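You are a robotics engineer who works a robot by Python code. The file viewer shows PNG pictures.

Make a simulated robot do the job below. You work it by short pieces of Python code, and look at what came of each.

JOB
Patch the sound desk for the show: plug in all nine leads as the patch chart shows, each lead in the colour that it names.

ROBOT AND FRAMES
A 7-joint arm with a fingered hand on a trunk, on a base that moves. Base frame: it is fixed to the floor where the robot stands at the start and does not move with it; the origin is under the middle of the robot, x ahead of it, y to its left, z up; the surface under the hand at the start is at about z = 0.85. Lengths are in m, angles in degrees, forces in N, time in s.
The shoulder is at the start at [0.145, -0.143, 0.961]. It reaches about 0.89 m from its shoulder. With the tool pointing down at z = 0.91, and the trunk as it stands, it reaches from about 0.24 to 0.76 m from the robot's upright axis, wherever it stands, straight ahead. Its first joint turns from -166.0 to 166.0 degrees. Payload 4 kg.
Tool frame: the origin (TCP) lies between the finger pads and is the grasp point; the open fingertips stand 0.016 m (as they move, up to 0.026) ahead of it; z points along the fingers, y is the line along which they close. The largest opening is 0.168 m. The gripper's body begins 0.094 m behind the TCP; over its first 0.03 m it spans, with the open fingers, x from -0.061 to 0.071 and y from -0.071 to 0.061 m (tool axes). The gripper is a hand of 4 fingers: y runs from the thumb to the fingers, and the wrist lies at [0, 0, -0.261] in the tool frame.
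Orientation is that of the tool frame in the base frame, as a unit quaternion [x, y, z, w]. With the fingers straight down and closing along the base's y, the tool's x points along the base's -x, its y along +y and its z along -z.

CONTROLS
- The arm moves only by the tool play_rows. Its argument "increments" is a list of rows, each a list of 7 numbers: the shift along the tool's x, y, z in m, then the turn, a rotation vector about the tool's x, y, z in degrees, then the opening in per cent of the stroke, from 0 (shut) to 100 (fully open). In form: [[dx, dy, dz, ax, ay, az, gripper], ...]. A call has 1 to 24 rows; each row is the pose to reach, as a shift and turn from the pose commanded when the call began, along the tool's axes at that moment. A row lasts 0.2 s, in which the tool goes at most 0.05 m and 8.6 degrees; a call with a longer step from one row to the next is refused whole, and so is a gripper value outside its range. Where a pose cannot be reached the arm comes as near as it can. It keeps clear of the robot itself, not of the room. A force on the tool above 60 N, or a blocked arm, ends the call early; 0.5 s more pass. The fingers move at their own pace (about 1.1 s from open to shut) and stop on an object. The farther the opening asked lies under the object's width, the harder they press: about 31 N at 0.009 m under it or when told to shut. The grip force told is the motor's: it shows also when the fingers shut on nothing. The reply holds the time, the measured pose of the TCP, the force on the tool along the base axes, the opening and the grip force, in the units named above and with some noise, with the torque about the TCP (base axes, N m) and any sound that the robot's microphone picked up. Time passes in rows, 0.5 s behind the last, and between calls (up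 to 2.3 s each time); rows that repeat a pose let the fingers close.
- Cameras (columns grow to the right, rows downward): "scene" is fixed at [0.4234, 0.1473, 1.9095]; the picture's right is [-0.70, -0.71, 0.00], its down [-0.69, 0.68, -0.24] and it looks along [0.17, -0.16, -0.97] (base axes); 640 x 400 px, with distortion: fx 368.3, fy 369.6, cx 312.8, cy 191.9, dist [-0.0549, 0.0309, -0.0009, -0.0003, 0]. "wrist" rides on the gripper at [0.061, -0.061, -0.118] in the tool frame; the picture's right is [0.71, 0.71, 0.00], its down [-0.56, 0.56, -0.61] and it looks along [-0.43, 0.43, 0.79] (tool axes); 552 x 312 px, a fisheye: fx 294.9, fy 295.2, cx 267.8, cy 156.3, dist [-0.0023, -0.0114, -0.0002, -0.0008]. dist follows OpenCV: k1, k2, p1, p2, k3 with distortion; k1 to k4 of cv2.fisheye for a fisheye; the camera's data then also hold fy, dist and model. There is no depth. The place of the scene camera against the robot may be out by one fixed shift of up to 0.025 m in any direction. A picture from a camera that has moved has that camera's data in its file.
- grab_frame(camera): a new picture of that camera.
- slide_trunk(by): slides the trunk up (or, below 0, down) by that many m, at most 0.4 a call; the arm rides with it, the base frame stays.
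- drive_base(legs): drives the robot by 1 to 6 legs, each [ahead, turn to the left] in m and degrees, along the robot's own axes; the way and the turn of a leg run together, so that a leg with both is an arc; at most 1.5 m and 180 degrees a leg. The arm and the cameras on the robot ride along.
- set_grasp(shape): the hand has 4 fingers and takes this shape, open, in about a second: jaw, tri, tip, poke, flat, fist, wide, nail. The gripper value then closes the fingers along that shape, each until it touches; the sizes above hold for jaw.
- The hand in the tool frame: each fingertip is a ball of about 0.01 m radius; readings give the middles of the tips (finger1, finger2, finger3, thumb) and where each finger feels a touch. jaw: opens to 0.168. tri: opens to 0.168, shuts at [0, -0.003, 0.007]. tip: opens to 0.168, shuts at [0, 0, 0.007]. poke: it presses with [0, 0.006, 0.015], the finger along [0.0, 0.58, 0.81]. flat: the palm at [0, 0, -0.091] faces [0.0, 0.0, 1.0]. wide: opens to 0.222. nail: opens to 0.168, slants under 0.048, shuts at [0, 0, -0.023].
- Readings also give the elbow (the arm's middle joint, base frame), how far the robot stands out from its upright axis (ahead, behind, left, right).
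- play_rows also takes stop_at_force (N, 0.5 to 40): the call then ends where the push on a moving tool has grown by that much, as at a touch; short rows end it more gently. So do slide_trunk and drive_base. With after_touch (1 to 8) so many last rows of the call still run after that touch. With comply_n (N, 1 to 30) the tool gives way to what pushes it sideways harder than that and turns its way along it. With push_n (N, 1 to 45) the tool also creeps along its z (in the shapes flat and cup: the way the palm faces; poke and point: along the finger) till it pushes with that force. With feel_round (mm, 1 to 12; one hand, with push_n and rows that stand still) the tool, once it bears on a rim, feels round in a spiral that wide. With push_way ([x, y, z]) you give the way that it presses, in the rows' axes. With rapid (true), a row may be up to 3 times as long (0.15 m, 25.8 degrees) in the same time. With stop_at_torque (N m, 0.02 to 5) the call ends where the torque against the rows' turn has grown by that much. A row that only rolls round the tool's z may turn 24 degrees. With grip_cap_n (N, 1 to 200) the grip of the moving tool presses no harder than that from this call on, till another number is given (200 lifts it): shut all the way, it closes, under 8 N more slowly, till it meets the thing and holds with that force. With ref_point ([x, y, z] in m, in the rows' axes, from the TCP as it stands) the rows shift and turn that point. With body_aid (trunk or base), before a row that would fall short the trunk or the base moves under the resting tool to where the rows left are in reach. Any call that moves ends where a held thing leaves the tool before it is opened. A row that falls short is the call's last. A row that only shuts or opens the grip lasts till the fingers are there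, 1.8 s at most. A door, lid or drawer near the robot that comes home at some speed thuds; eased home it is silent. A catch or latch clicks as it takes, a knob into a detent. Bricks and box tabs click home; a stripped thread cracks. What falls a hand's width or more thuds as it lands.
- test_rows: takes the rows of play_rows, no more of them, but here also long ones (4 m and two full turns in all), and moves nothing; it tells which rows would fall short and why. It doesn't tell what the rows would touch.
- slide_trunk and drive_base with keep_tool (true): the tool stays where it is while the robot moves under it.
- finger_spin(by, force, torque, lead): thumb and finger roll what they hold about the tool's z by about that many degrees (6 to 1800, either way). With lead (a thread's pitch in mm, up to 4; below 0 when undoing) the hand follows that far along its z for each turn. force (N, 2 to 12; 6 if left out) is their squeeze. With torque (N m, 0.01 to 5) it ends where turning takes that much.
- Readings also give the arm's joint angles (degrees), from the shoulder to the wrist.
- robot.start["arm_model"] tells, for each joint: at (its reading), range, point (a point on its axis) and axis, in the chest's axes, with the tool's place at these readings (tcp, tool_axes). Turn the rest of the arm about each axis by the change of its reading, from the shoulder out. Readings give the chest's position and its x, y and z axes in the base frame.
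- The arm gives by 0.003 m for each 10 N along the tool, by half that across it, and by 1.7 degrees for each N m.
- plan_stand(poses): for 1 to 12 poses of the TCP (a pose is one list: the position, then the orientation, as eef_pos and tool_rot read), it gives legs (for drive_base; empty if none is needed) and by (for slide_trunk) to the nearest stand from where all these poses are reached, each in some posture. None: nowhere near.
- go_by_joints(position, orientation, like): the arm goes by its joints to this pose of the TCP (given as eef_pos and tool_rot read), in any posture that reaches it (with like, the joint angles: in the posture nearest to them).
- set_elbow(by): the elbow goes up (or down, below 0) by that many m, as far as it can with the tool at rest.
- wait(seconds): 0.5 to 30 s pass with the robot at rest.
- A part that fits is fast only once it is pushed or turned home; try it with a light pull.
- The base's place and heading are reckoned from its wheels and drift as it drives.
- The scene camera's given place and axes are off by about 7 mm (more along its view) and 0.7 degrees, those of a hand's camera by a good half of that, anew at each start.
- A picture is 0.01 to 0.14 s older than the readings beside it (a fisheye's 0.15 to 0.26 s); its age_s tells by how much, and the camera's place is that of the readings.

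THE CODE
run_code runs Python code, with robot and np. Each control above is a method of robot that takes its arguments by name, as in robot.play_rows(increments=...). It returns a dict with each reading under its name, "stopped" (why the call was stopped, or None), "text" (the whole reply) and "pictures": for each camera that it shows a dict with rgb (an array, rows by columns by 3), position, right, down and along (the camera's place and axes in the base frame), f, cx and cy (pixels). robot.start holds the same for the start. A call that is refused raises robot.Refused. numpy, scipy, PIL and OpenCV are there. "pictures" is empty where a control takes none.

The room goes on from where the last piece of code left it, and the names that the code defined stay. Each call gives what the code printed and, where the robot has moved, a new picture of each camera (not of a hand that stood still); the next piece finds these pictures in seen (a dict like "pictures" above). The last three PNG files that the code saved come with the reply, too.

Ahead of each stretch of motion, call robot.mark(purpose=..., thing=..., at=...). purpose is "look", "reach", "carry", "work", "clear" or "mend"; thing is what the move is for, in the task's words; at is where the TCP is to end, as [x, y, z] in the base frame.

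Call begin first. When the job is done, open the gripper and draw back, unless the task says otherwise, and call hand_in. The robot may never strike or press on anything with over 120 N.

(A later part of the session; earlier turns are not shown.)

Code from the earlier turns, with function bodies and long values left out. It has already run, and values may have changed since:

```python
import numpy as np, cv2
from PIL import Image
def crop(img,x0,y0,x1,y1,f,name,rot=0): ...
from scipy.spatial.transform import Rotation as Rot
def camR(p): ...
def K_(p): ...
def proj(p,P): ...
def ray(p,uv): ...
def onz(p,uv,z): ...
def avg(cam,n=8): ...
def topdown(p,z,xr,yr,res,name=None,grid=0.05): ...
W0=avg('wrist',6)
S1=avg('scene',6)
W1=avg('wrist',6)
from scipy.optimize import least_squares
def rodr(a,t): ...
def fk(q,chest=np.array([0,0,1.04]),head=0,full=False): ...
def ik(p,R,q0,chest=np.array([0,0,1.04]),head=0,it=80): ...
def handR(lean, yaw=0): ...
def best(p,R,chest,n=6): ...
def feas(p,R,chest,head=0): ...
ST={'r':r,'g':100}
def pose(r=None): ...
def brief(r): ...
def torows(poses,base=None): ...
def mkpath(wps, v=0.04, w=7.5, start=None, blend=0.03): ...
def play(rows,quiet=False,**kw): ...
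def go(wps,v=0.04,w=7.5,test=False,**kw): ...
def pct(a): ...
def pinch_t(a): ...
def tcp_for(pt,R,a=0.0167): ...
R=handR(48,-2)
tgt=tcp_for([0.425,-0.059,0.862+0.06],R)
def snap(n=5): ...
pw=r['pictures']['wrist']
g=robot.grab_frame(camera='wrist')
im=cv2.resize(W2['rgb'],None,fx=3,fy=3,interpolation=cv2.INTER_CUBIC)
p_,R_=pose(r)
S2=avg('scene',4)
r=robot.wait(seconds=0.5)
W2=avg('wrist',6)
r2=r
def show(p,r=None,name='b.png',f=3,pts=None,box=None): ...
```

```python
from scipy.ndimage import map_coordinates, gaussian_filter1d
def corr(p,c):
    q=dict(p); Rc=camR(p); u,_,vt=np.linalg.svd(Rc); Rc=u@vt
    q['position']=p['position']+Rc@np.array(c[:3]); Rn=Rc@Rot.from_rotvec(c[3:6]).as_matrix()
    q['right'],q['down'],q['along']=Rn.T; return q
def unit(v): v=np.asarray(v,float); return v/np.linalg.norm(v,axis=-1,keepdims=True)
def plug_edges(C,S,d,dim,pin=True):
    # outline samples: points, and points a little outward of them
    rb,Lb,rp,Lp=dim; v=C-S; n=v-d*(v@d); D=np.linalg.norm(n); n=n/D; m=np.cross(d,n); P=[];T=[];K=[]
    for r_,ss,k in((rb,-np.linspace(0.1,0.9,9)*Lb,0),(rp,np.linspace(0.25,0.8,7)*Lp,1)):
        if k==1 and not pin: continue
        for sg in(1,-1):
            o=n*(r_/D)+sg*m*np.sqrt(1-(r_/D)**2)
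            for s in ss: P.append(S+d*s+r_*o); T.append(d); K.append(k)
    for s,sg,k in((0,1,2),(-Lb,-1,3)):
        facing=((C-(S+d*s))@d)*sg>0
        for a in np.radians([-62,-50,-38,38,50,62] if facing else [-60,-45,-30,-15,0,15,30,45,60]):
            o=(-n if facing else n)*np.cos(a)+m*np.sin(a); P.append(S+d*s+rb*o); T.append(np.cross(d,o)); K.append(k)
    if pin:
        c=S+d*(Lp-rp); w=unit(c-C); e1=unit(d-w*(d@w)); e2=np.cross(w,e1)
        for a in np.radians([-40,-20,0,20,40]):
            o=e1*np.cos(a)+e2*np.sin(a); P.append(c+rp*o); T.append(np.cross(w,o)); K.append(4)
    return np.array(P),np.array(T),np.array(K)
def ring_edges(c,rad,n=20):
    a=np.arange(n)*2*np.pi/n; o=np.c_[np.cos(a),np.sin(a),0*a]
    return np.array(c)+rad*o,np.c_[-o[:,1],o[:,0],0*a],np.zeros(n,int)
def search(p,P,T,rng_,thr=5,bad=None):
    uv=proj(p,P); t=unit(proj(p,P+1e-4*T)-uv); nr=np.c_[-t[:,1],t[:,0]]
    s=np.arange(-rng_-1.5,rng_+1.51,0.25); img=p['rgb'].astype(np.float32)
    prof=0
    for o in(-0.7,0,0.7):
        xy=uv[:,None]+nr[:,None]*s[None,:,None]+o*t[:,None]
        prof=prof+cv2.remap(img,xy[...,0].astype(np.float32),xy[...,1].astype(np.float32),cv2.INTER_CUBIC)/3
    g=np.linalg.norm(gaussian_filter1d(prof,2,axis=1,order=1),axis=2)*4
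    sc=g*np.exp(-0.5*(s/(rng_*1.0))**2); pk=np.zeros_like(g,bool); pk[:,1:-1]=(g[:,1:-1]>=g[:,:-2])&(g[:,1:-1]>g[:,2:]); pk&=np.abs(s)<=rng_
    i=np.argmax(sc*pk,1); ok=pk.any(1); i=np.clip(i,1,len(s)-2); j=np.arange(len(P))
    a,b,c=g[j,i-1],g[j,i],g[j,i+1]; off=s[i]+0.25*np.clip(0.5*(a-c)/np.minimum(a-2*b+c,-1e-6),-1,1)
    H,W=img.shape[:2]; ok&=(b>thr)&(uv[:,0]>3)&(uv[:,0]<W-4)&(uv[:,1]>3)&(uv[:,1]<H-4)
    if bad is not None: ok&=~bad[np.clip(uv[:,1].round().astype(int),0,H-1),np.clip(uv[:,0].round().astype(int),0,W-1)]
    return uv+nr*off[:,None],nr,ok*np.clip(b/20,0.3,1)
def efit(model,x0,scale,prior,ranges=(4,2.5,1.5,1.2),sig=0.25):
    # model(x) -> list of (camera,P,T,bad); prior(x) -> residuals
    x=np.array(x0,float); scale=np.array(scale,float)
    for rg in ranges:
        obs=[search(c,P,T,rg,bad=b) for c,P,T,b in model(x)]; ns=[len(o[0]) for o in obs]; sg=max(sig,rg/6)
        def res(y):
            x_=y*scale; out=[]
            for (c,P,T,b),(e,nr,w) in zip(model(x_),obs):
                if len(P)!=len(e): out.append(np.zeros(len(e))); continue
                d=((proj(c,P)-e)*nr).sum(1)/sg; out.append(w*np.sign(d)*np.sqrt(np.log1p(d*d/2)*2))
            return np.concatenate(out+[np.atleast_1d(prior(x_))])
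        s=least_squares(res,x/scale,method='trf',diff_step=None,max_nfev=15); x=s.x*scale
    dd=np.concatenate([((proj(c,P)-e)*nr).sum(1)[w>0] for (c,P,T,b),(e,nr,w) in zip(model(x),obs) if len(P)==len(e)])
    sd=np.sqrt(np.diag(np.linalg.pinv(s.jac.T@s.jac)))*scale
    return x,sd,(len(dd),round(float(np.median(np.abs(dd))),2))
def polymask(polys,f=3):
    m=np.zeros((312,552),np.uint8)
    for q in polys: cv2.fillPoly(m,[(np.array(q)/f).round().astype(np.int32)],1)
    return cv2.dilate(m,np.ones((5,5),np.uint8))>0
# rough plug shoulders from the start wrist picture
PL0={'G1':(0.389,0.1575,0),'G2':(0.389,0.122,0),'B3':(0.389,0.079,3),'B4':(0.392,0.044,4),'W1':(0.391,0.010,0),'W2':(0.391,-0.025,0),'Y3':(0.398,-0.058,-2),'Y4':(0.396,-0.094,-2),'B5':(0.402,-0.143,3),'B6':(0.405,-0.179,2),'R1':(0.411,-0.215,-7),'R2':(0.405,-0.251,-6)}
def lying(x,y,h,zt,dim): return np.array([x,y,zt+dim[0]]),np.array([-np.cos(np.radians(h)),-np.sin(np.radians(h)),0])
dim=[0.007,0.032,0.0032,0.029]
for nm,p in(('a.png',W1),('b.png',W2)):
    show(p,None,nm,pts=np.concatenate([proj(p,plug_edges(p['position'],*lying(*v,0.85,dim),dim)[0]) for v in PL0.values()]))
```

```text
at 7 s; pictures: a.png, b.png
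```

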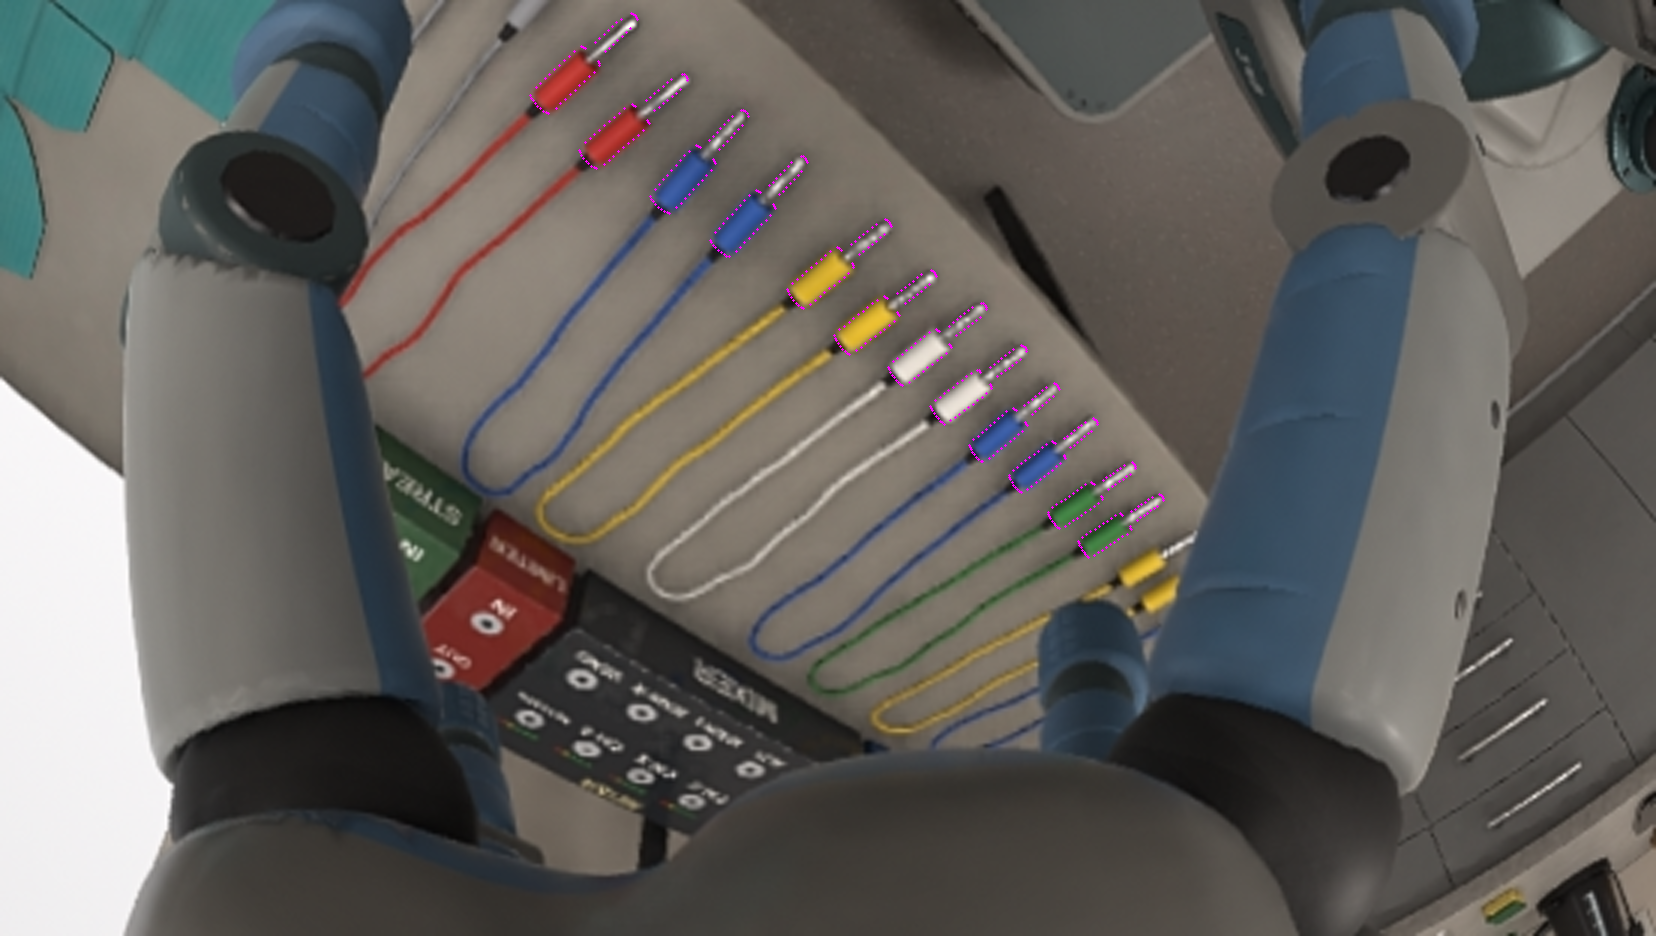

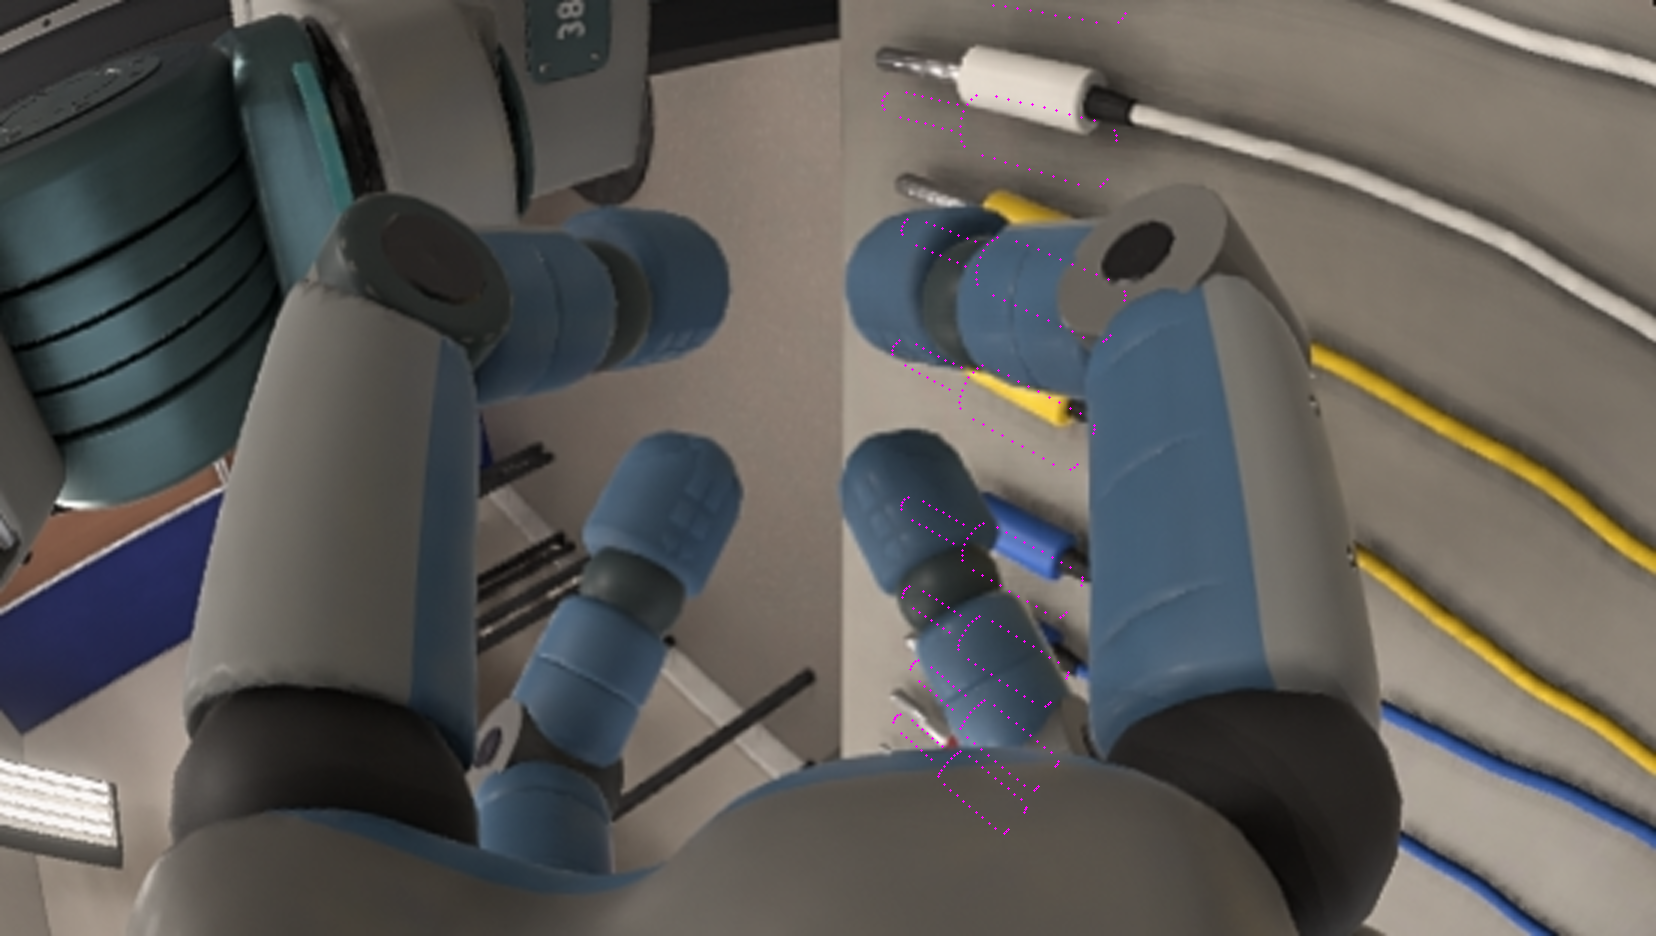

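```python
SOCK={'CREW':(1,0.225),'HOST':(0,0.225),'PHONE':(1,0.175),'GUEST':(0,0.175),'CH1':(1,0.1),'MON':(0,0.1),'CH2':(1,0.05),'AUX':(0,0.05),'CH3':(1,0),'MAINL':(0,0),'CH4':(1,-0.05),'MAINR':(0,-0.05),'RETURN':(1,-0.1),'SEND':(0,-0.1),'OUT':(1,-0.175),'LIMIN':(0,-0.175),'THRUL':(1,-0.25),'INL':(0,-0.25),'THRUR':(1,-0.3),'INR':(0,-0.3),'LINK':(1,-0.375),'CUEIN':(0,-0.375)}
def sockpos(n,gd):
    row,dy=SOCK[n]; a=gd[3]; dx=row*gd[4]; dy=dy*gd[5]
    return np.array([gd[0]+np.cos(a)*dx-np.sin(a)*dy,gd[1]+np.sin(a)*dx+np.cos(a)*dy,gd[2]])
def ringcentre(p,c,rad=0.0103,rs=(3,2,1.5)):
    c=np.array(c,float)
    x,sd,q=efit(lambda x:[(p,*ring_edges([x[0],x[1],c[2]],x[2])[:2],None)],[c[0],c[1],rad],[1e-3]*3,lambda x:(x[2]-rad)/0.001,ranges=rs)
    return np.array([x[0],x[1],c[2]]),x[2],q
obsS={};obsW={}
for n,(row,dy) in SOCK.items():
    c,rad,q=ringcentre(S1,[0.715+0.0697*row,0.069+dy*1.02,0.90],rs=(1.5,1,1)); obsS[n]=proj(S1,c)
    s='%s %s %.4f %s'%(n,c.round(4),rad,q)
    if n in('CH2','AUX','CH3','MAINL','CH4','MAINR','RETURN','SEND','LIMIN'):
        c,rad,q=ringcentre(W1,[0.7065+0.0687*row-dy*0.012,0.0815+dy,0.90],rs=(2,1,1)); obsW[n]=proj(W1,c); s+=' | %s %.4f %s'%(c.round(4),rad,q)
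    print(s)
# plugs in the start wrist view, alone
dim=[0.0068,0.031,0.0032,0.028]
names=list(PL0)
def m1(x):
    out=[]
    for i,n in enumerate(names):
        P,T,K=plug_edges(W1['position'],*lying(*x[4+3*i:7+3*i],0.85,x[:4]),x[:4]); out.append((W1,P,T,None))
    return out
x,sd,q=efit(m1,dim+[v for n in names for v in PL0[n]],[1e-3]*4+[1e-3,1e-3,1]*len(names),lambda x:(x[:4]-dim)/0.003,ranges=(2,1.5,1))
print(x[:4],sd[:4],q); PL1={n:x[4+3*i:7+3*i] for i,n in enumerate(names)}; dim1=x[:4]
print({n:v.round(4).tolist() for n,v in PL1.items()})
```

```text
CREW [0.7834 0.298  0.9   ] 0.0102 (20, 0.05)
HOST [0.7138 0.2979 0.9   ] 0.0100 (20, 0.03)
PHONE [0.7835 0.2472 0.9   ] 0.0101 (20, 0.03)
GUEST [0.7139 0.2471 0.9   ] 0.0102 (20, 0.05)
CH1 [0.784 0.171 0.9  ] 0.0101 (20, 0.02)
MON [0.7142 0.1709 0.9   ] 0.0100 (20, 0.02)
CH2 [0.7841 0.12   0.9   ] 0.0102 (20, 0.02) | [0.7734 0.1314 0.9   ] 0.0100 (20, 0.14)
AUX [0.7147 0.1199 0.9   ] 0.0101 (20, 0.03) | [0.7051 0.1314 0.9   ] 0.0101 (20, 0.06)
CH3 [0.7843 0.0691 0.9   ] 0.0102 (20, 0.03) | [0.7744 0.0818 0.9   ] 0.0102 (20, 0.08)
MAINL [0.715  0.0689 0.9   ] 0.0101 (20, 0.02) | [0.7057 0.0815 0.9   ] 0.0100 (20, 0.09)
CH4 [0.7845 0.0181 0.9   ] 0.0101 (20, 0.03) | [0.7749 0.0322 0.9   ] 0.0098 (20, 0.08)
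MAINR [0.7152 0.0179 0.9   ] 0.0101 (20, 0.01) | [0.7067 0.0318 0.9   ] 0.0099 (20, 0.05)
RETURN [ 0.7849 -0.033   0.9   ] 0.0102 (20, 0.02) | [ 0.7758 -0.0175  0.9   ] 0.0100 (20, 0.11)
SEND [ 0.7152 -0.0328  0.9   ] 0.0100 (20, 0.03) | [ 0.7073 -0.0181  0.9   ] 0.0100 (20, 0.09)
OUT [ 0.7852 -0.1096  0.9   ] 0.0101 (20, 0.04)
LIMIN [ 0.7156 -0.1094  0.9   ] 0.0101 (20, 0.02) | [ 0.7087 -0.093   0.9   ] 0.0101 (20, 0.09)
THRUL [ 0.7855 -0.1861  0.9   ] 0.0101 (20, 0.03)
INL [ 0.7158 -0.1863  0.9   ] 0.0101 (20, 0.03)
THRUR [ 0.786  -0.2375  0.9   ] 0.0101 (20, 0.05)
INR [ 0.7158 -0.2373  0.9   ] 0.0101 (20, 0.04)
LINK [ 0.7861 -0.3141  0.9   ] 0.0101 (20, 0.02)
CUEIN [ 0.7164 -0.3139  0.9   ] 0.0102 (20, 0.02)
[0.00666544 0.02879652 0.00158734 0.02869652] [3.08172910e-05 9.51069013e-05 3.37961271e-05 9.73560612e-05] (622, 0.14)
{'G1': [0.3909, 0.1576, -2.0066], 'G2': [0.3906, 0.1222, -1.5036], 'B3': [0.3897, 0.0788, 3.6224], 'B4': [0.3934, 0.0438, 3.4391], 'W1': [0.3921, 0.0107, -0.4339], 'W2': [0.3923, -0.0251, -0.4137], 'Y3': [0.3998, -0.0577, -3.2464], 'Y4': [0.3981, -0.0934, -3.3403], 'B5': [0.4035, -0.143, 2.9864], 'B6': [0.4063, -0.1786, 3.425], 'R1': [0.4113, -0.2144, -7.7264], 'R2': [0.4071, -0.2501, -7.4723]}
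at 7 s; pictures: none, as the robot has not moved
```

```python
d0=np.array([0.0067,0.029,0.003,0.0287])
def keypts(S,d,dm): return np.array([S+d*dm[3],S-d*dm[1]])
oW1={n:proj(W1,keypts(*lying(*PL1[n],0.85,d0),d0)) for n in names}
# same plugs in the scene view
PS={}
for n in names:
    v=PL1[n]; x0=[v[0]+0.004,(v[1]-0.0815)*1.022+0.069+0.003,v[2]]
    x,sd,q=efit(lambda x:[(S1,*plug_edges(S1['position'],*lying(*x,0.85,d0),d0,pin=False)[:2],None)],x0,[1e-3,1e-3,1],lambda x:(x[2]-v[2])/1.0,ranges=(2,1.5,1,1))
    PS[n]=x
oS={n:proj(S1,(lambda S,d:S-d*d0[1]/2)(*lying(*PS[n],0.85,d0))) for n in names}
man=[('W2',0,(877,59)),('W2',1,(1088,100)),('Y3',0,(896,181)),('Y4',1,(1064,403)),('B5',1,(1060,558)),('R1',0,(893,694))]
def unpack(x): return x[:6],x[6:12],x[12],x[13],np.r_[x[14:19],1.0],x[19:].reshape(-1,3)
def res(x):
    cw,cs,zt,sc,gd,pl=unpack(x); dm=d0*sc; a,b,s=corr(W1,cw),corr(W2,cw),corr(S1,cs); out=[cw[:3]/0.004,cw[3:]/0.007,cs[:3]/0.015,cs[3:]/0.012,[(zt-0.85)/0.005,(gd[4]-0.07)/0.002]]
    for n in obsS: out.append((proj(s,sockpos(n,gd))-obsS[n])/0.1)
    for n in obsW: out.append((proj(a,sockpos(n,gd))-obsW[n])/0.15)
    for n,v in zip(names,pl):
        S,d=lying(*v,zt,dm); out.append(((proj(a,keypts(S,d,dm))-oW1[n])/0.3).ravel()); out.append((proj(s,S-d*dm[1]/2)-oS[n])/0.25)
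        for m,k,uv in man:
            if m==n: out.append((proj(b,keypts(S,d,dm)[k])-((np.array(uv)+0.5)/3-0.5))/0.8)
    return np.concatenate(out)
x0=np.r_[np.zeros(12),0.85,1,0.707,0.08,0.9,0,0.07,np.concatenate([PL1[n] for n in names])]
s=least_squares(res,x0,loss='soft_l1',x_scale='jac'); sd=np.sqrt(np.diag(np.linalg.inv(s.jac.T@s.jac)))
np.set_printoptions(precision=4,suppress=True,linewidth=160)
print(s.x[:19],'\n',sd[:19],np.sqrt(np.mean(s.fun**2)),np.abs(s.fun).max())
CW,CS,ZT,sc,GD,pl=unpack(s.x); PL={n:v for n,v in zip(names,pl)}; print(PL); DIM=d0*sc
b=corr(W2,CW); show(b,r2,'b.png',pts=np.concatenate([proj(b,plug_edges(b['position'],*lying(*v,ZT,DIM),DIM)[0]) for v in PL.values()]))
```

```text
[ 0.0015  0.0021  0.     -0.0067  0.0084 -0.     -0.0064  0.0098  0.009  -0.0089 -0.0024 -0.0064  0.8501  1.0075  0.7036  0.0888  0.9049  0.0089  0.0682] 
 [0.0019 0.0024 0.0022 0.0026 0.0051 0.0055 0.0043 0.0047 0.0029 0.004  0.0042 0.0067 0.0031 0.0043 0.0022 0.0024 0.0034 0.0068 0.0002] 1.901122351811595 22.851342018291056
{'G1': array([ 0.3903,  0.169 , -1.6629]), 'G2': array([ 0.3901,  0.1326, -1.4515]), 'B3': array([0.3893, 0.0888, 4.1381]), 'B4': array([0.3931, 0.0532, 3.9545]), 'W1': array([ 0.3918,  0.0193, -0.1959]), 'W2': array([ 0.3923, -0.0169,  0.3437]), 'Y3': array([ 0.3996, -0.0498, -3.2014]), 'Y4': array([ 0.398 , -0.086 , -3.2162]), 'B5': array([ 0.4037, -0.1358,  3.4881]), 'B6': array([ 0.4066, -0.1718,  3.6418]), 'R1': array([ 0.4118, -0.2077, -7.2077]), 'R2': array([ 0.4076, -0.2434, -7.1109])}
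at 7 s; pictures: b.png
```

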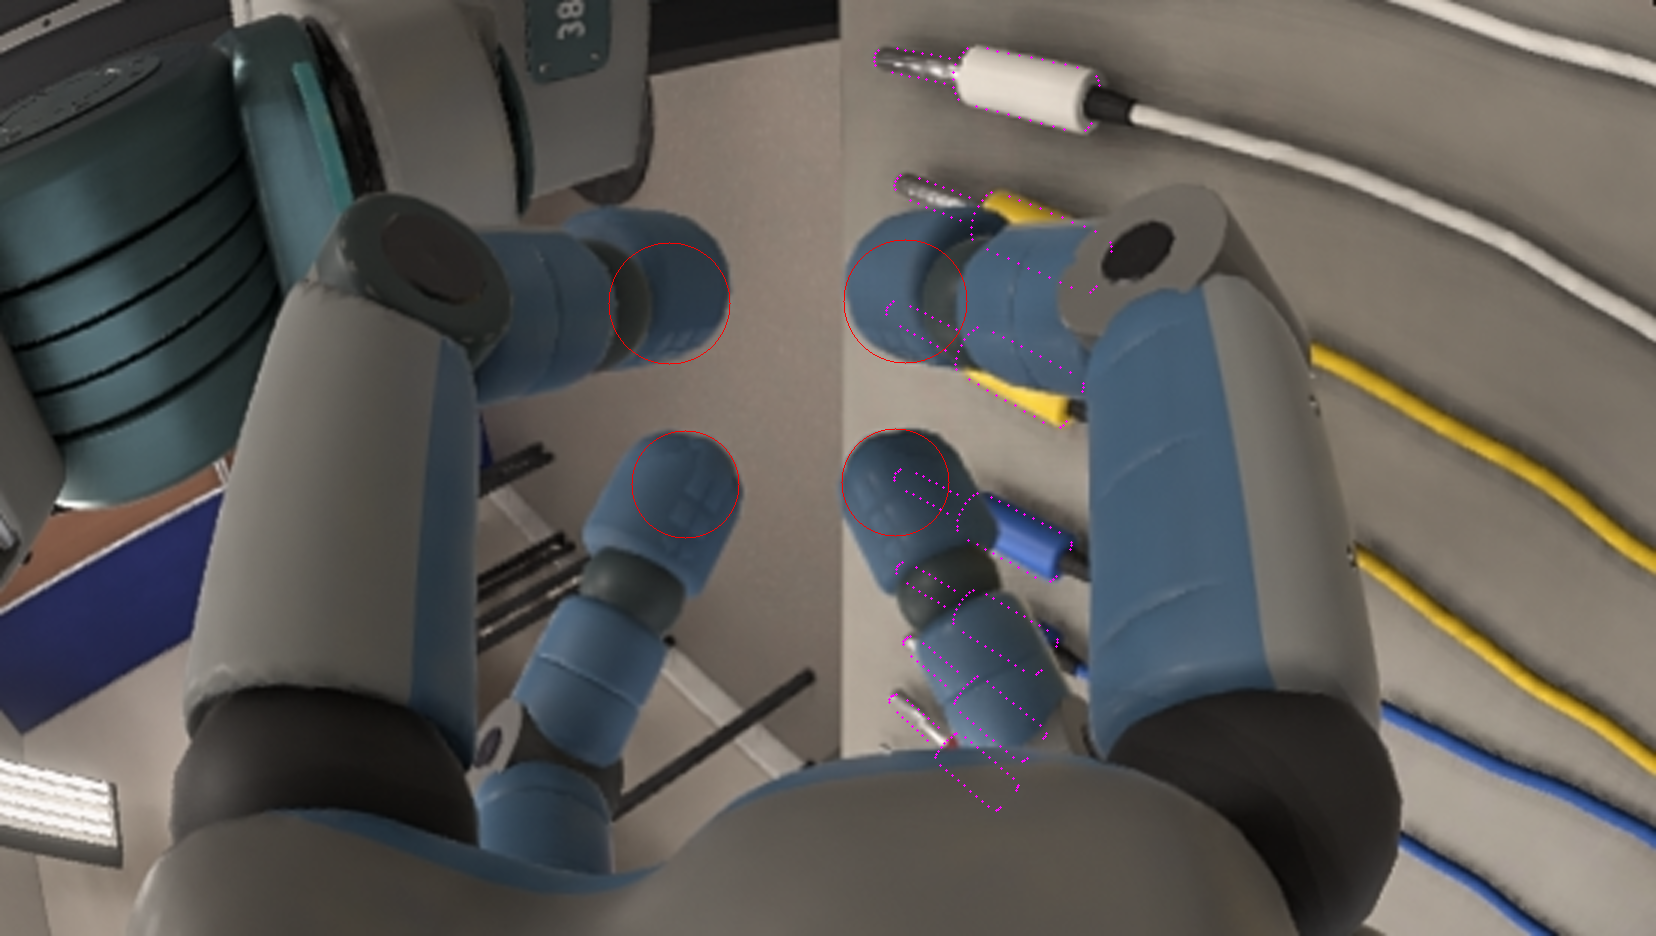

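```python
CAMP=np.array([0.0611,-0.0611,-0.1176]); _m=np.array([[0.7068,-0.5569,-0.4363],[0.7074,0.5586,0.4328],[0.0028,-0.6146,0.7889]]); u_,_,v_=np.linalg.svd(_m); CAMR=u_@v_
LOG=[]
def snap(n=5,tag=''):
    p=avg('wrist',n); p['r']=ST['r']; p['tag']=tag; LOG.append(p); return p
W2['r']=r2; W1['r']=robot.start
LEAN=48
def pickpose(v,dz,back=0.0255,a=0.016,lean=None,dim=None):
    dim=DIM if dim is None else dim
    S,d=lying(*v,ZT,dim); R=handR(lean or LEAN,v[2]); pt=S-d*back; pt[2]=ZT+0.0095+dz
    return tcp_for(pt,R,a),R
p,R=pickpose(PL['Y3'],0.018)
print(p)
r=go([(p,R,ST['g'])],v=0.02)
print(r['fingertips'])
W3=snap(5,'pre'); b=corr(W3,CW)
show(b,r,'b.png',pts=np.concatenate([proj(b,plug_edges(b['position'],*lying(*v,ZT,DIM),DIM)[0]) for v in PL.values()]))
p_,R_=pose(r); print(R_.T@(W3['position']-p_))
```

```text
[ 0.4196 -0.0509  0.8942]
t 8.6 stop: None | p [0.4184, -0.0524, 0.894] F [0.0, -0.8, -0.4] T [0.0, 0.02, -0.04] gap 0.0354 gf 0.0 q [20.0, -15.1, 32.3, 102.8, -21.0, 92.9, 64.8] chest z 1.0398
    joints allow a turn about the tool's z of: [200.0, -290.0]
[[0.0274, -0.0004, 0.0072], [0.0003, 0.0284, 0.0073], [-0.0275, -0.0003, 0.0066], [-0.0003, -0.0268, 0.0071]]
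[ 0.0602 -0.06   -0.1184]
at 9 s; pictures: scene, wrist, b.png
```

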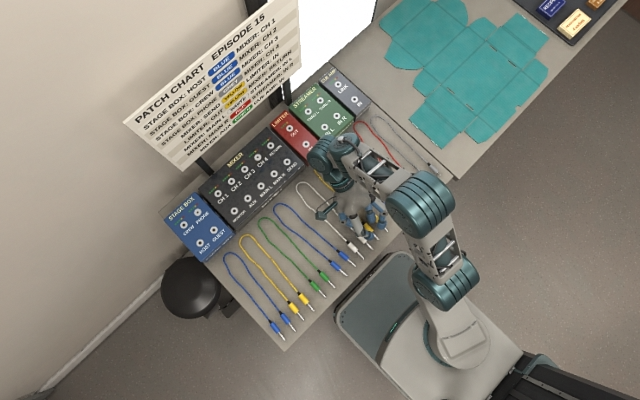

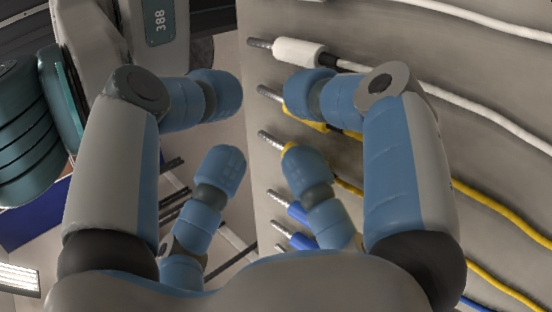

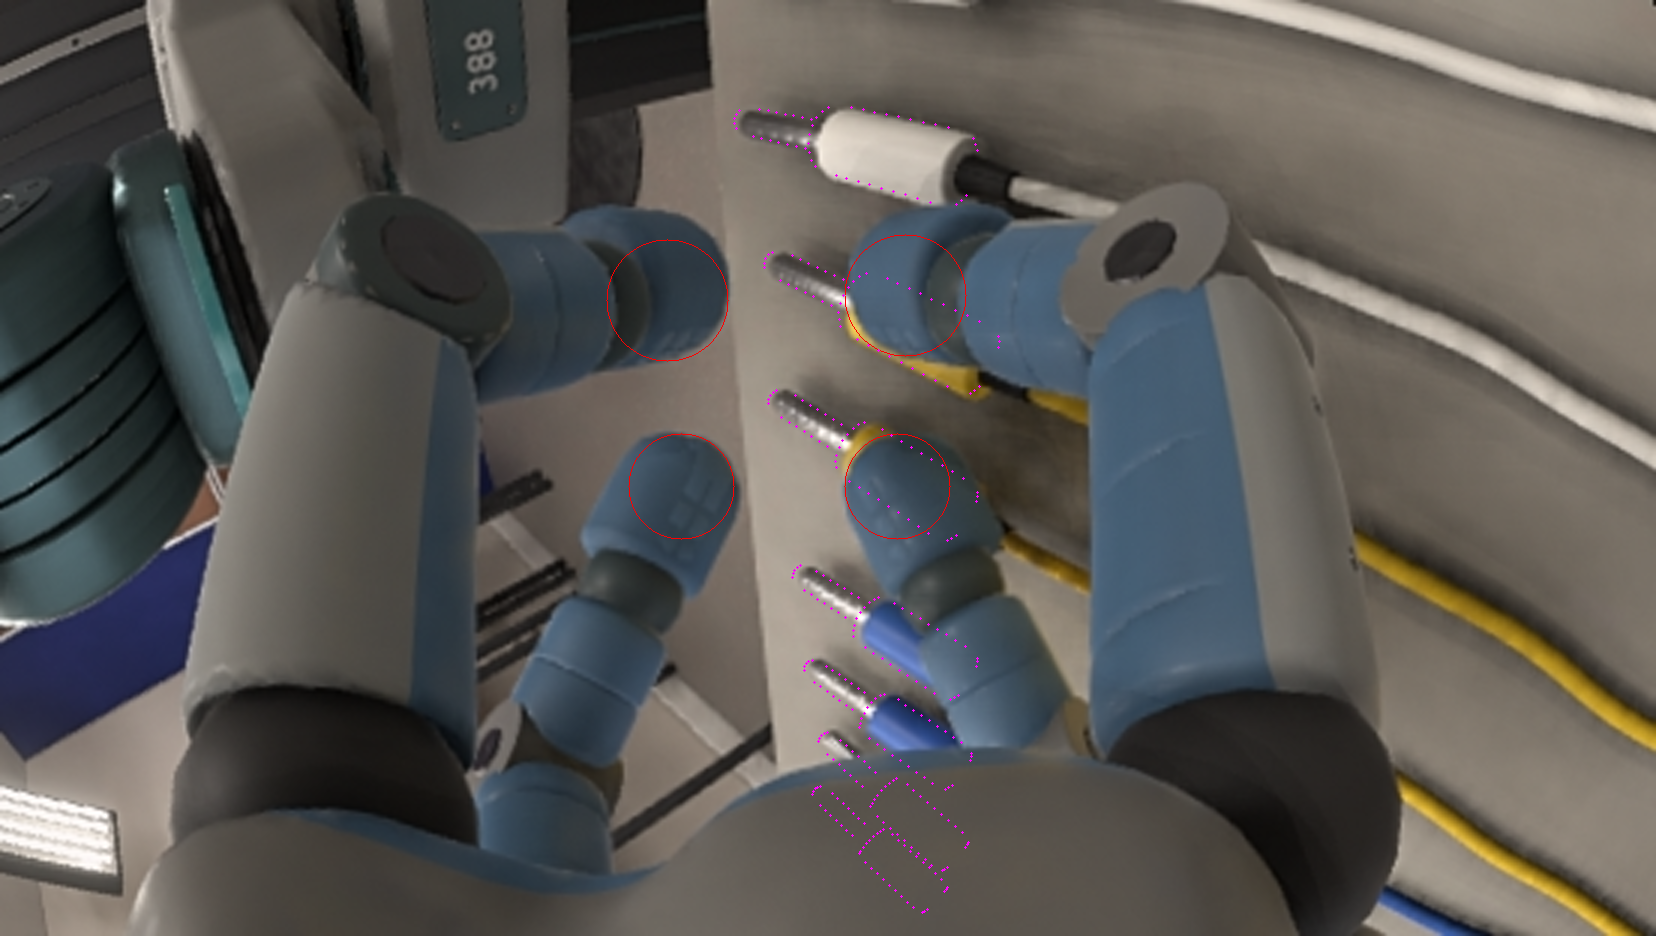

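```python
MOPEN=polymask([[(170,936),(175,720),(285,290),(340,205),(400,192),(470,228),(565,230),(600,203),(690,215),(730,275),(715,345),(620,375),(480,405),(480,790),(515,690),(582,585),(583,520),(630,440),(690,428),(742,480),(700,600),(670,635),(625,770),(612,865),(690,850),(770,775),(1000,745),(950,740),(905,625),(845,505),(845,465),(880,430),(940,432),(1000,520),(1003,590),(1090,720),(1088,400),(965,370),(870,350),(845,290),(870,230),(950,205),(1010,222),(1100,222),(1170,182),(1225,205),(1310,345),(1402,790),(1400,936)]])
def toolpose(p):
    Rt=camR(p)@CAMR.T; u,_,vt=np.linalg.svd(Rt); Rt=u@vt; return p['position']-Rt@CAMP,Rt
def fit_lying(p,v,bad=None,dim=None,ranges=(3,2,1.5,1.2),ps=(0.004,0.004,4)):
    dim=DIM if dim is None else dim; b=corr(p,CW) if p['model']=='fisheye' else corr(p,CS); v=np.array(v,float)
    return efit(lambda x:[(b,*plug_edges(b['position'],*lying(*x,ZT,dim),dim)[:2],bad)],v,[1e-3,1e-3,1],lambda x:(x-v)/ps,ranges=ranges)
for n in('W2','Y3','Y4','B5'): print(n,PL[n],*fit_lying(W3,PL[n],MOPEN))
v=fit_lying(W3,PL['Y3'],MOPEN)[0]
print(toolpose(W3)[0],pose()[0])
p,R=pickpose(v,-0.003); print(p)
def gofrom(pic,wps,**kw):
    ps=mkpath(wps,kw.pop('v',0.02),kw.pop('w',7.5),start=toolpose(pic))
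    return play(torows(ps,base=toolpose(pic)),**kw)
p1,_=pickpose(v,0.010)
r=gofrom(W3,[(p1,R,ST['g']),(p,R,ST['g'])],v=0.004,stop_at_force=2.5)
print(r['fingertips'])
W4=snap(5,'down'); b=corr(W4,CW); print(toolpose(W4)[0])
show(b,r,'b.png',pts=np.concatenate([proj(b,plug_edges(b['position'],*lying(*v,ZT,DIM),DIM)[0]) for v in PL.values()]))
```

```text
W2 [ 0.3923 -0.0169  0.3437] [ 0.3943 -0.0174  0.3945] [0.0001 0.     0.1286] (44, 0.25)
Y3 [ 0.3996 -0.0498 -3.2014] [ 0.4018 -0.0501 -3.2093] [0.0001 0.0001 0.1673] (25, 0.28)
Y4 [ 0.398  -0.086  -3.2162] [ 0.4001 -0.0854 -3.7747] [0.0001 0.0001 0.3706] (26, 0.35)
B5 [ 0.4037 -0.1358  3.4881] [ 0.4067 -0.1343  2.5411] [0.0001 0.0001 0.3744] (33, 0.32)
[ 0.4191 -0.0533  0.8938] [ 0.4184 -0.0524  0.894 ]
[ 0.4218 -0.0512  0.8732]
t 10.4 stop: stopped in row 7: the force on the tool changed by as much as was asked; the commanded pose now lies on the row's line, as far along as the tool got | p [0.4214, -0.0494, 0.8794] F [0.4, -0.2, 0.8] T [-0.02, 0.0, 0.01] gap 0.0354 gf 0.1 q [20.7, -16.9, 35.2, 101.6, -19.7, 91.4, 64.5] chest z 1.0398
    joints allow a turn about the tool's z of: [200.0, -290.0]
    stopped in row 7: the force on the tool changed by as much as was asked; the commanded pose now lies on the row's line, as far along as the tool got
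[[0.0272, -0.0004, 0.0065], [0.0005, 0.0268, 0.0073], [-0.0275, -0.0003, 0.0066], [-0.0003, -0.0268, 0.0071]]
[ 0.422  -0.0495  0.8795]
at 10 s; pictures: scene, wrist, b.png
```

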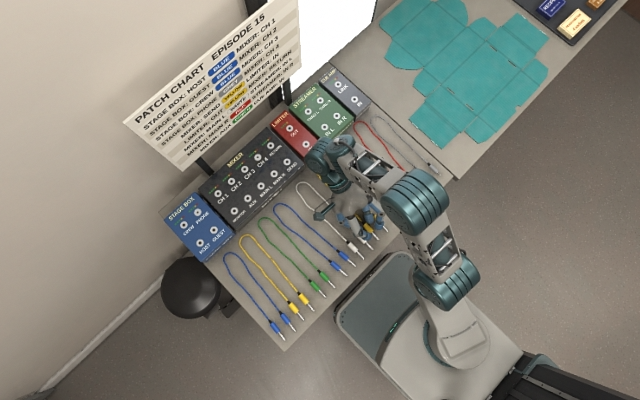

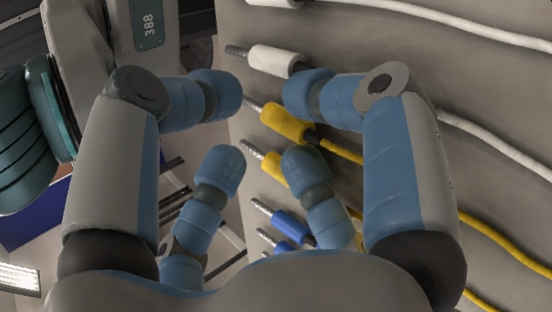

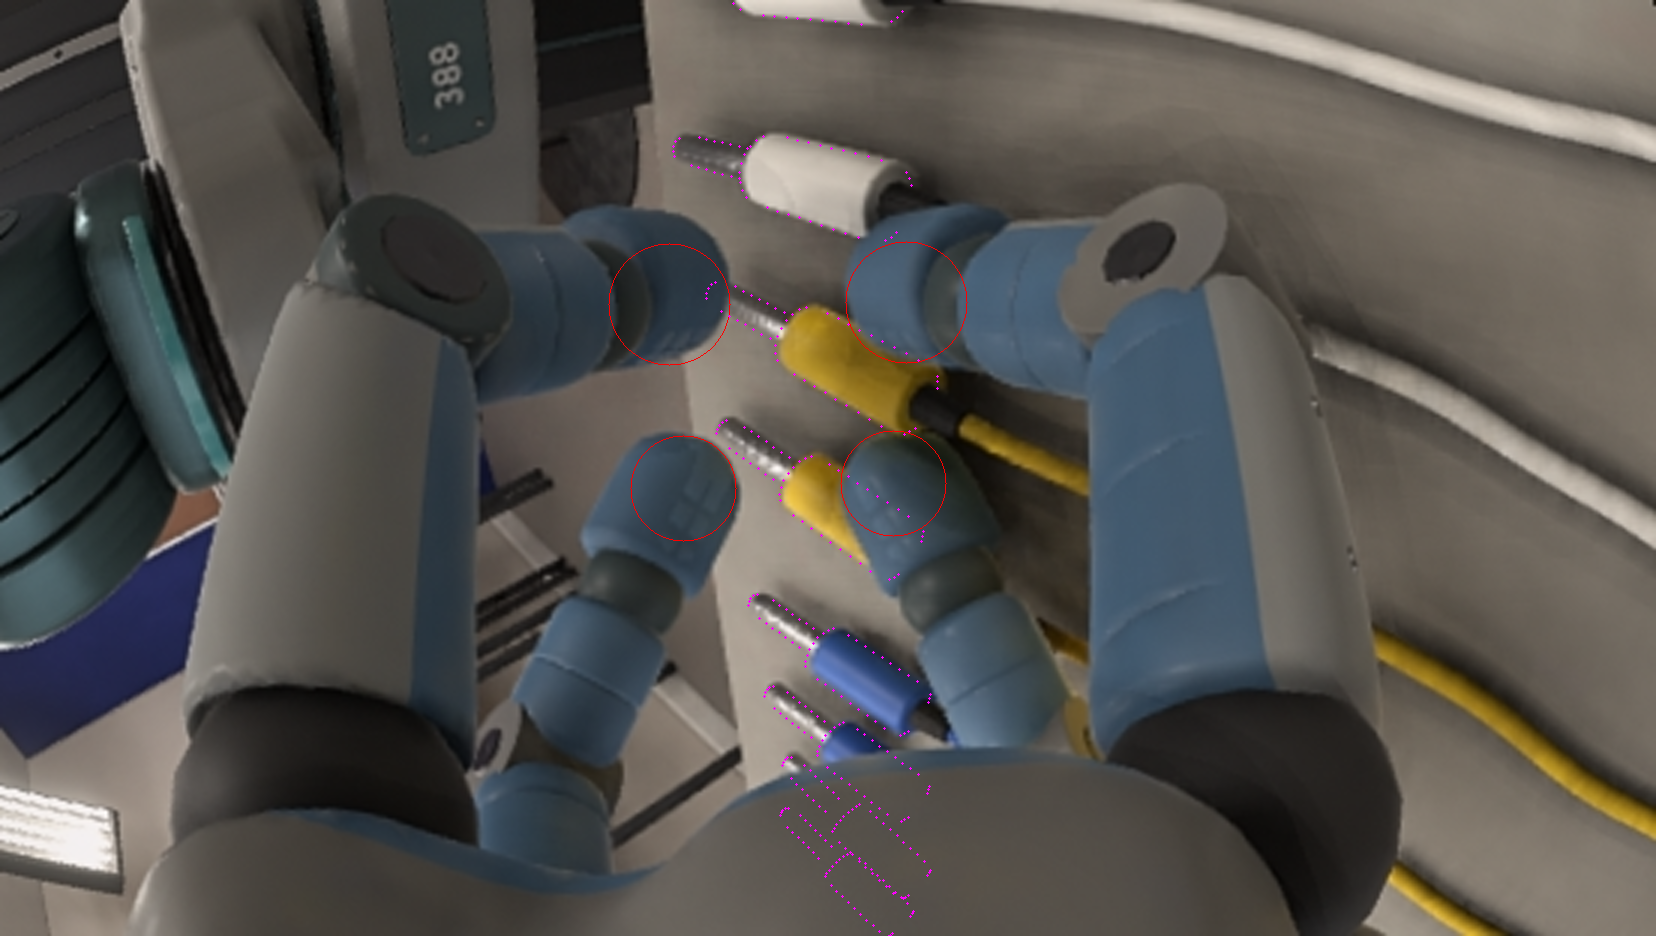

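```python
def rel(dp,g=None,rot=None):
    _,Rb=pose(); return [*map(float,Rb.T@np.array(dp)),*([0,0,0] if rot is None else map(float,Rb.T@np.array(rot))),float(ST['g'] if g is None else g)]
r=play([rel([0,-0.0005,-0.002]),rel([0,-0.0005,-0.002],0),rel([0,-0.0005,-0.002],0)],grip_cap_n=7)
print(r['text'])
W5=snap(5,'shut'); b=corr(W5,CW); print(toolpose(W5)[0])
show(b,r,'b.png')
```

```text
t 12.5 stop: None | p [0.4211, -0.0507, 0.8765] F [0.2, 0.6, -0.3] T [-0.02, -0.02, -0.02] gap 0.0051 gf 7.4 q [21.3, -17.6, 35.4, 101.7, -19.4, 91.1, 64.3] chest z 1.0398
    mean force: [-0.02, -0.15, -0.14]
    touch: [[0.0143, 0.0057, 0.0071], [0.0058, 0.0145, 0.0082], -, -]
    joints allow a turn about the tool's z of: [200.0, -290.0]
clock: 12.5
eef_pos: [0.4211, -0.0507, 0.8765]
tool_rot: [0.854, 0.324, -0.373, -0.165]
wrist_force: [0.2, 0.6, -0.3]
mean force: [-0.02, -0.15, -0.14]
ft_torque: [-0.02, -0.02, -0.02]
finger_gap: 0.0051
finger_force: 7.4
shape: jaw
fingertips: [[0.0178, 0.0, 0.0061], [0.0009, 0.0174, 0.0055], [-0.0107, 0.0001, 0.007], [-0.0005, -0.0078, 0.0077]]
touch: [[0.0143, 0.0057, 0.0071], [0.0058, 0.0145, 0.0082], -, -]
joint angles: [21.3, -17.6, 35.4, 101.7, -19.4, 91.1, 64.3]
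elbow: [0.3975, -0.0721, 1.2304]
joints allow a turn about the tool's z of: [200.0, -290.0]
trunk travel left (down, up): [-0.525, 0.065]
robot x, y, heading: [-0.0014, -0.0028, 0.1]
stands out: [0.673, 0.255, 0.267, 0.267]
chest position: [-0.0003, -0.0005, 1.0398]
chest axes: [[1.0, 0.0, -0.0001], [0.0, 1.0, 0.0], [0.0001, 0.0, 1.0]]
[ 0.4208 -0.0511  0.8772]
at 13 s; pictures: scene, wrist, b.png
```

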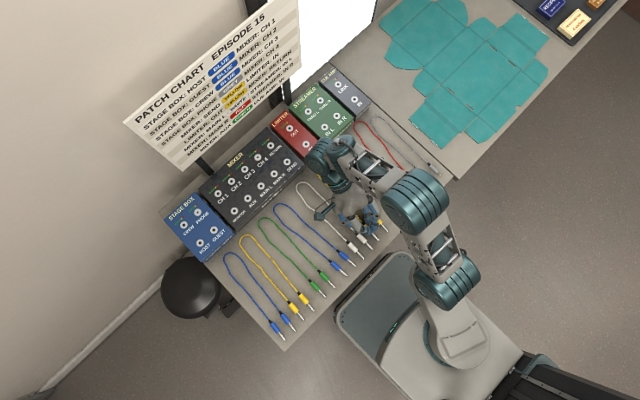

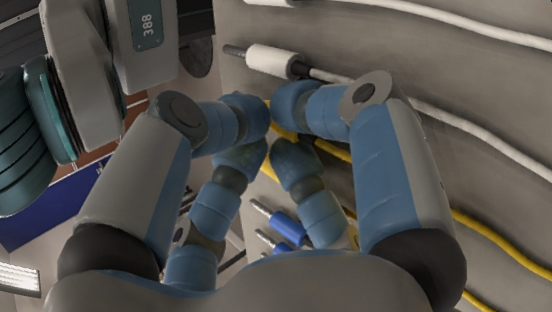

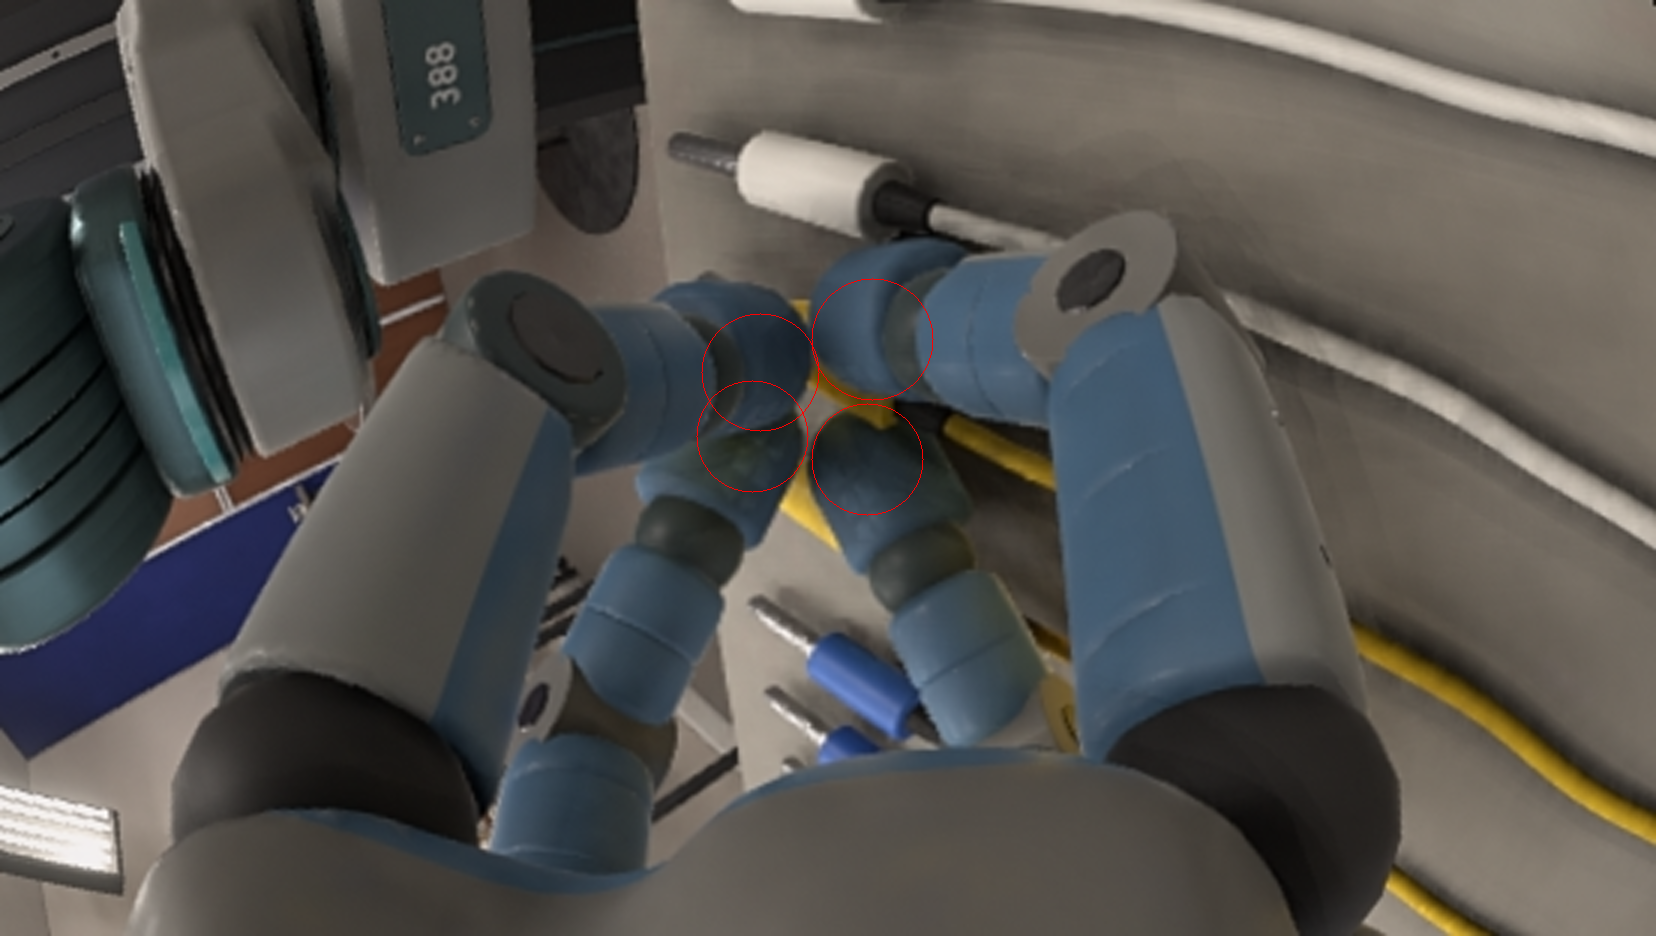

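```python
robot.mark(purpose='carry',thing='yellow lead, first plug, to MIXER RETURN',at=[0.765,-0.01,0.97])
r=play([rel([0,0,0.004]),rel([0,0,0.012]),rel([0.003,0,0.025]),rel([0.008,0,0.04]),rel([0.012,0,0.05])])
print(r['fingertips'])
W6=snap(5,'lift'); b=corr(W6,CW); print(toolpose(W6)[0])
show(b,None,'b.png',f=5,box=(150,40,420,220))
S=avg('scene',3); crop(S['rgb'],290,140,430,270,7,'a.png')
```

```text
t 14.0 stop: None | p [0.4342, -0.0521, 0.9281] F [-0.4, 0.1, 0.3] T [0.0, 0.02, 0.0] gap 0.0051 gf 7.3 q [10.8, -2.8, 30.0, 98.5, -20.8, 100.1, 62.5] chest z 1.0398
    touch: [[0.0153, 0.0061, 0.0083], [0.0058, 0.0152, 0.0082], -, -]
    joints allow a turn about the tool's z of: [150.0, -260.0]
[[0.0178, 0.0, 0.0061], [0.0009, 0.0174, 0.0055], [-0.0107, 0.0001, 0.007], [-0.0005, -0.0078, 0.0077]]
[ 0.4345 -0.0523  0.9286]
at 14 s; pictures: scene, wrist, b.png, a.png
```

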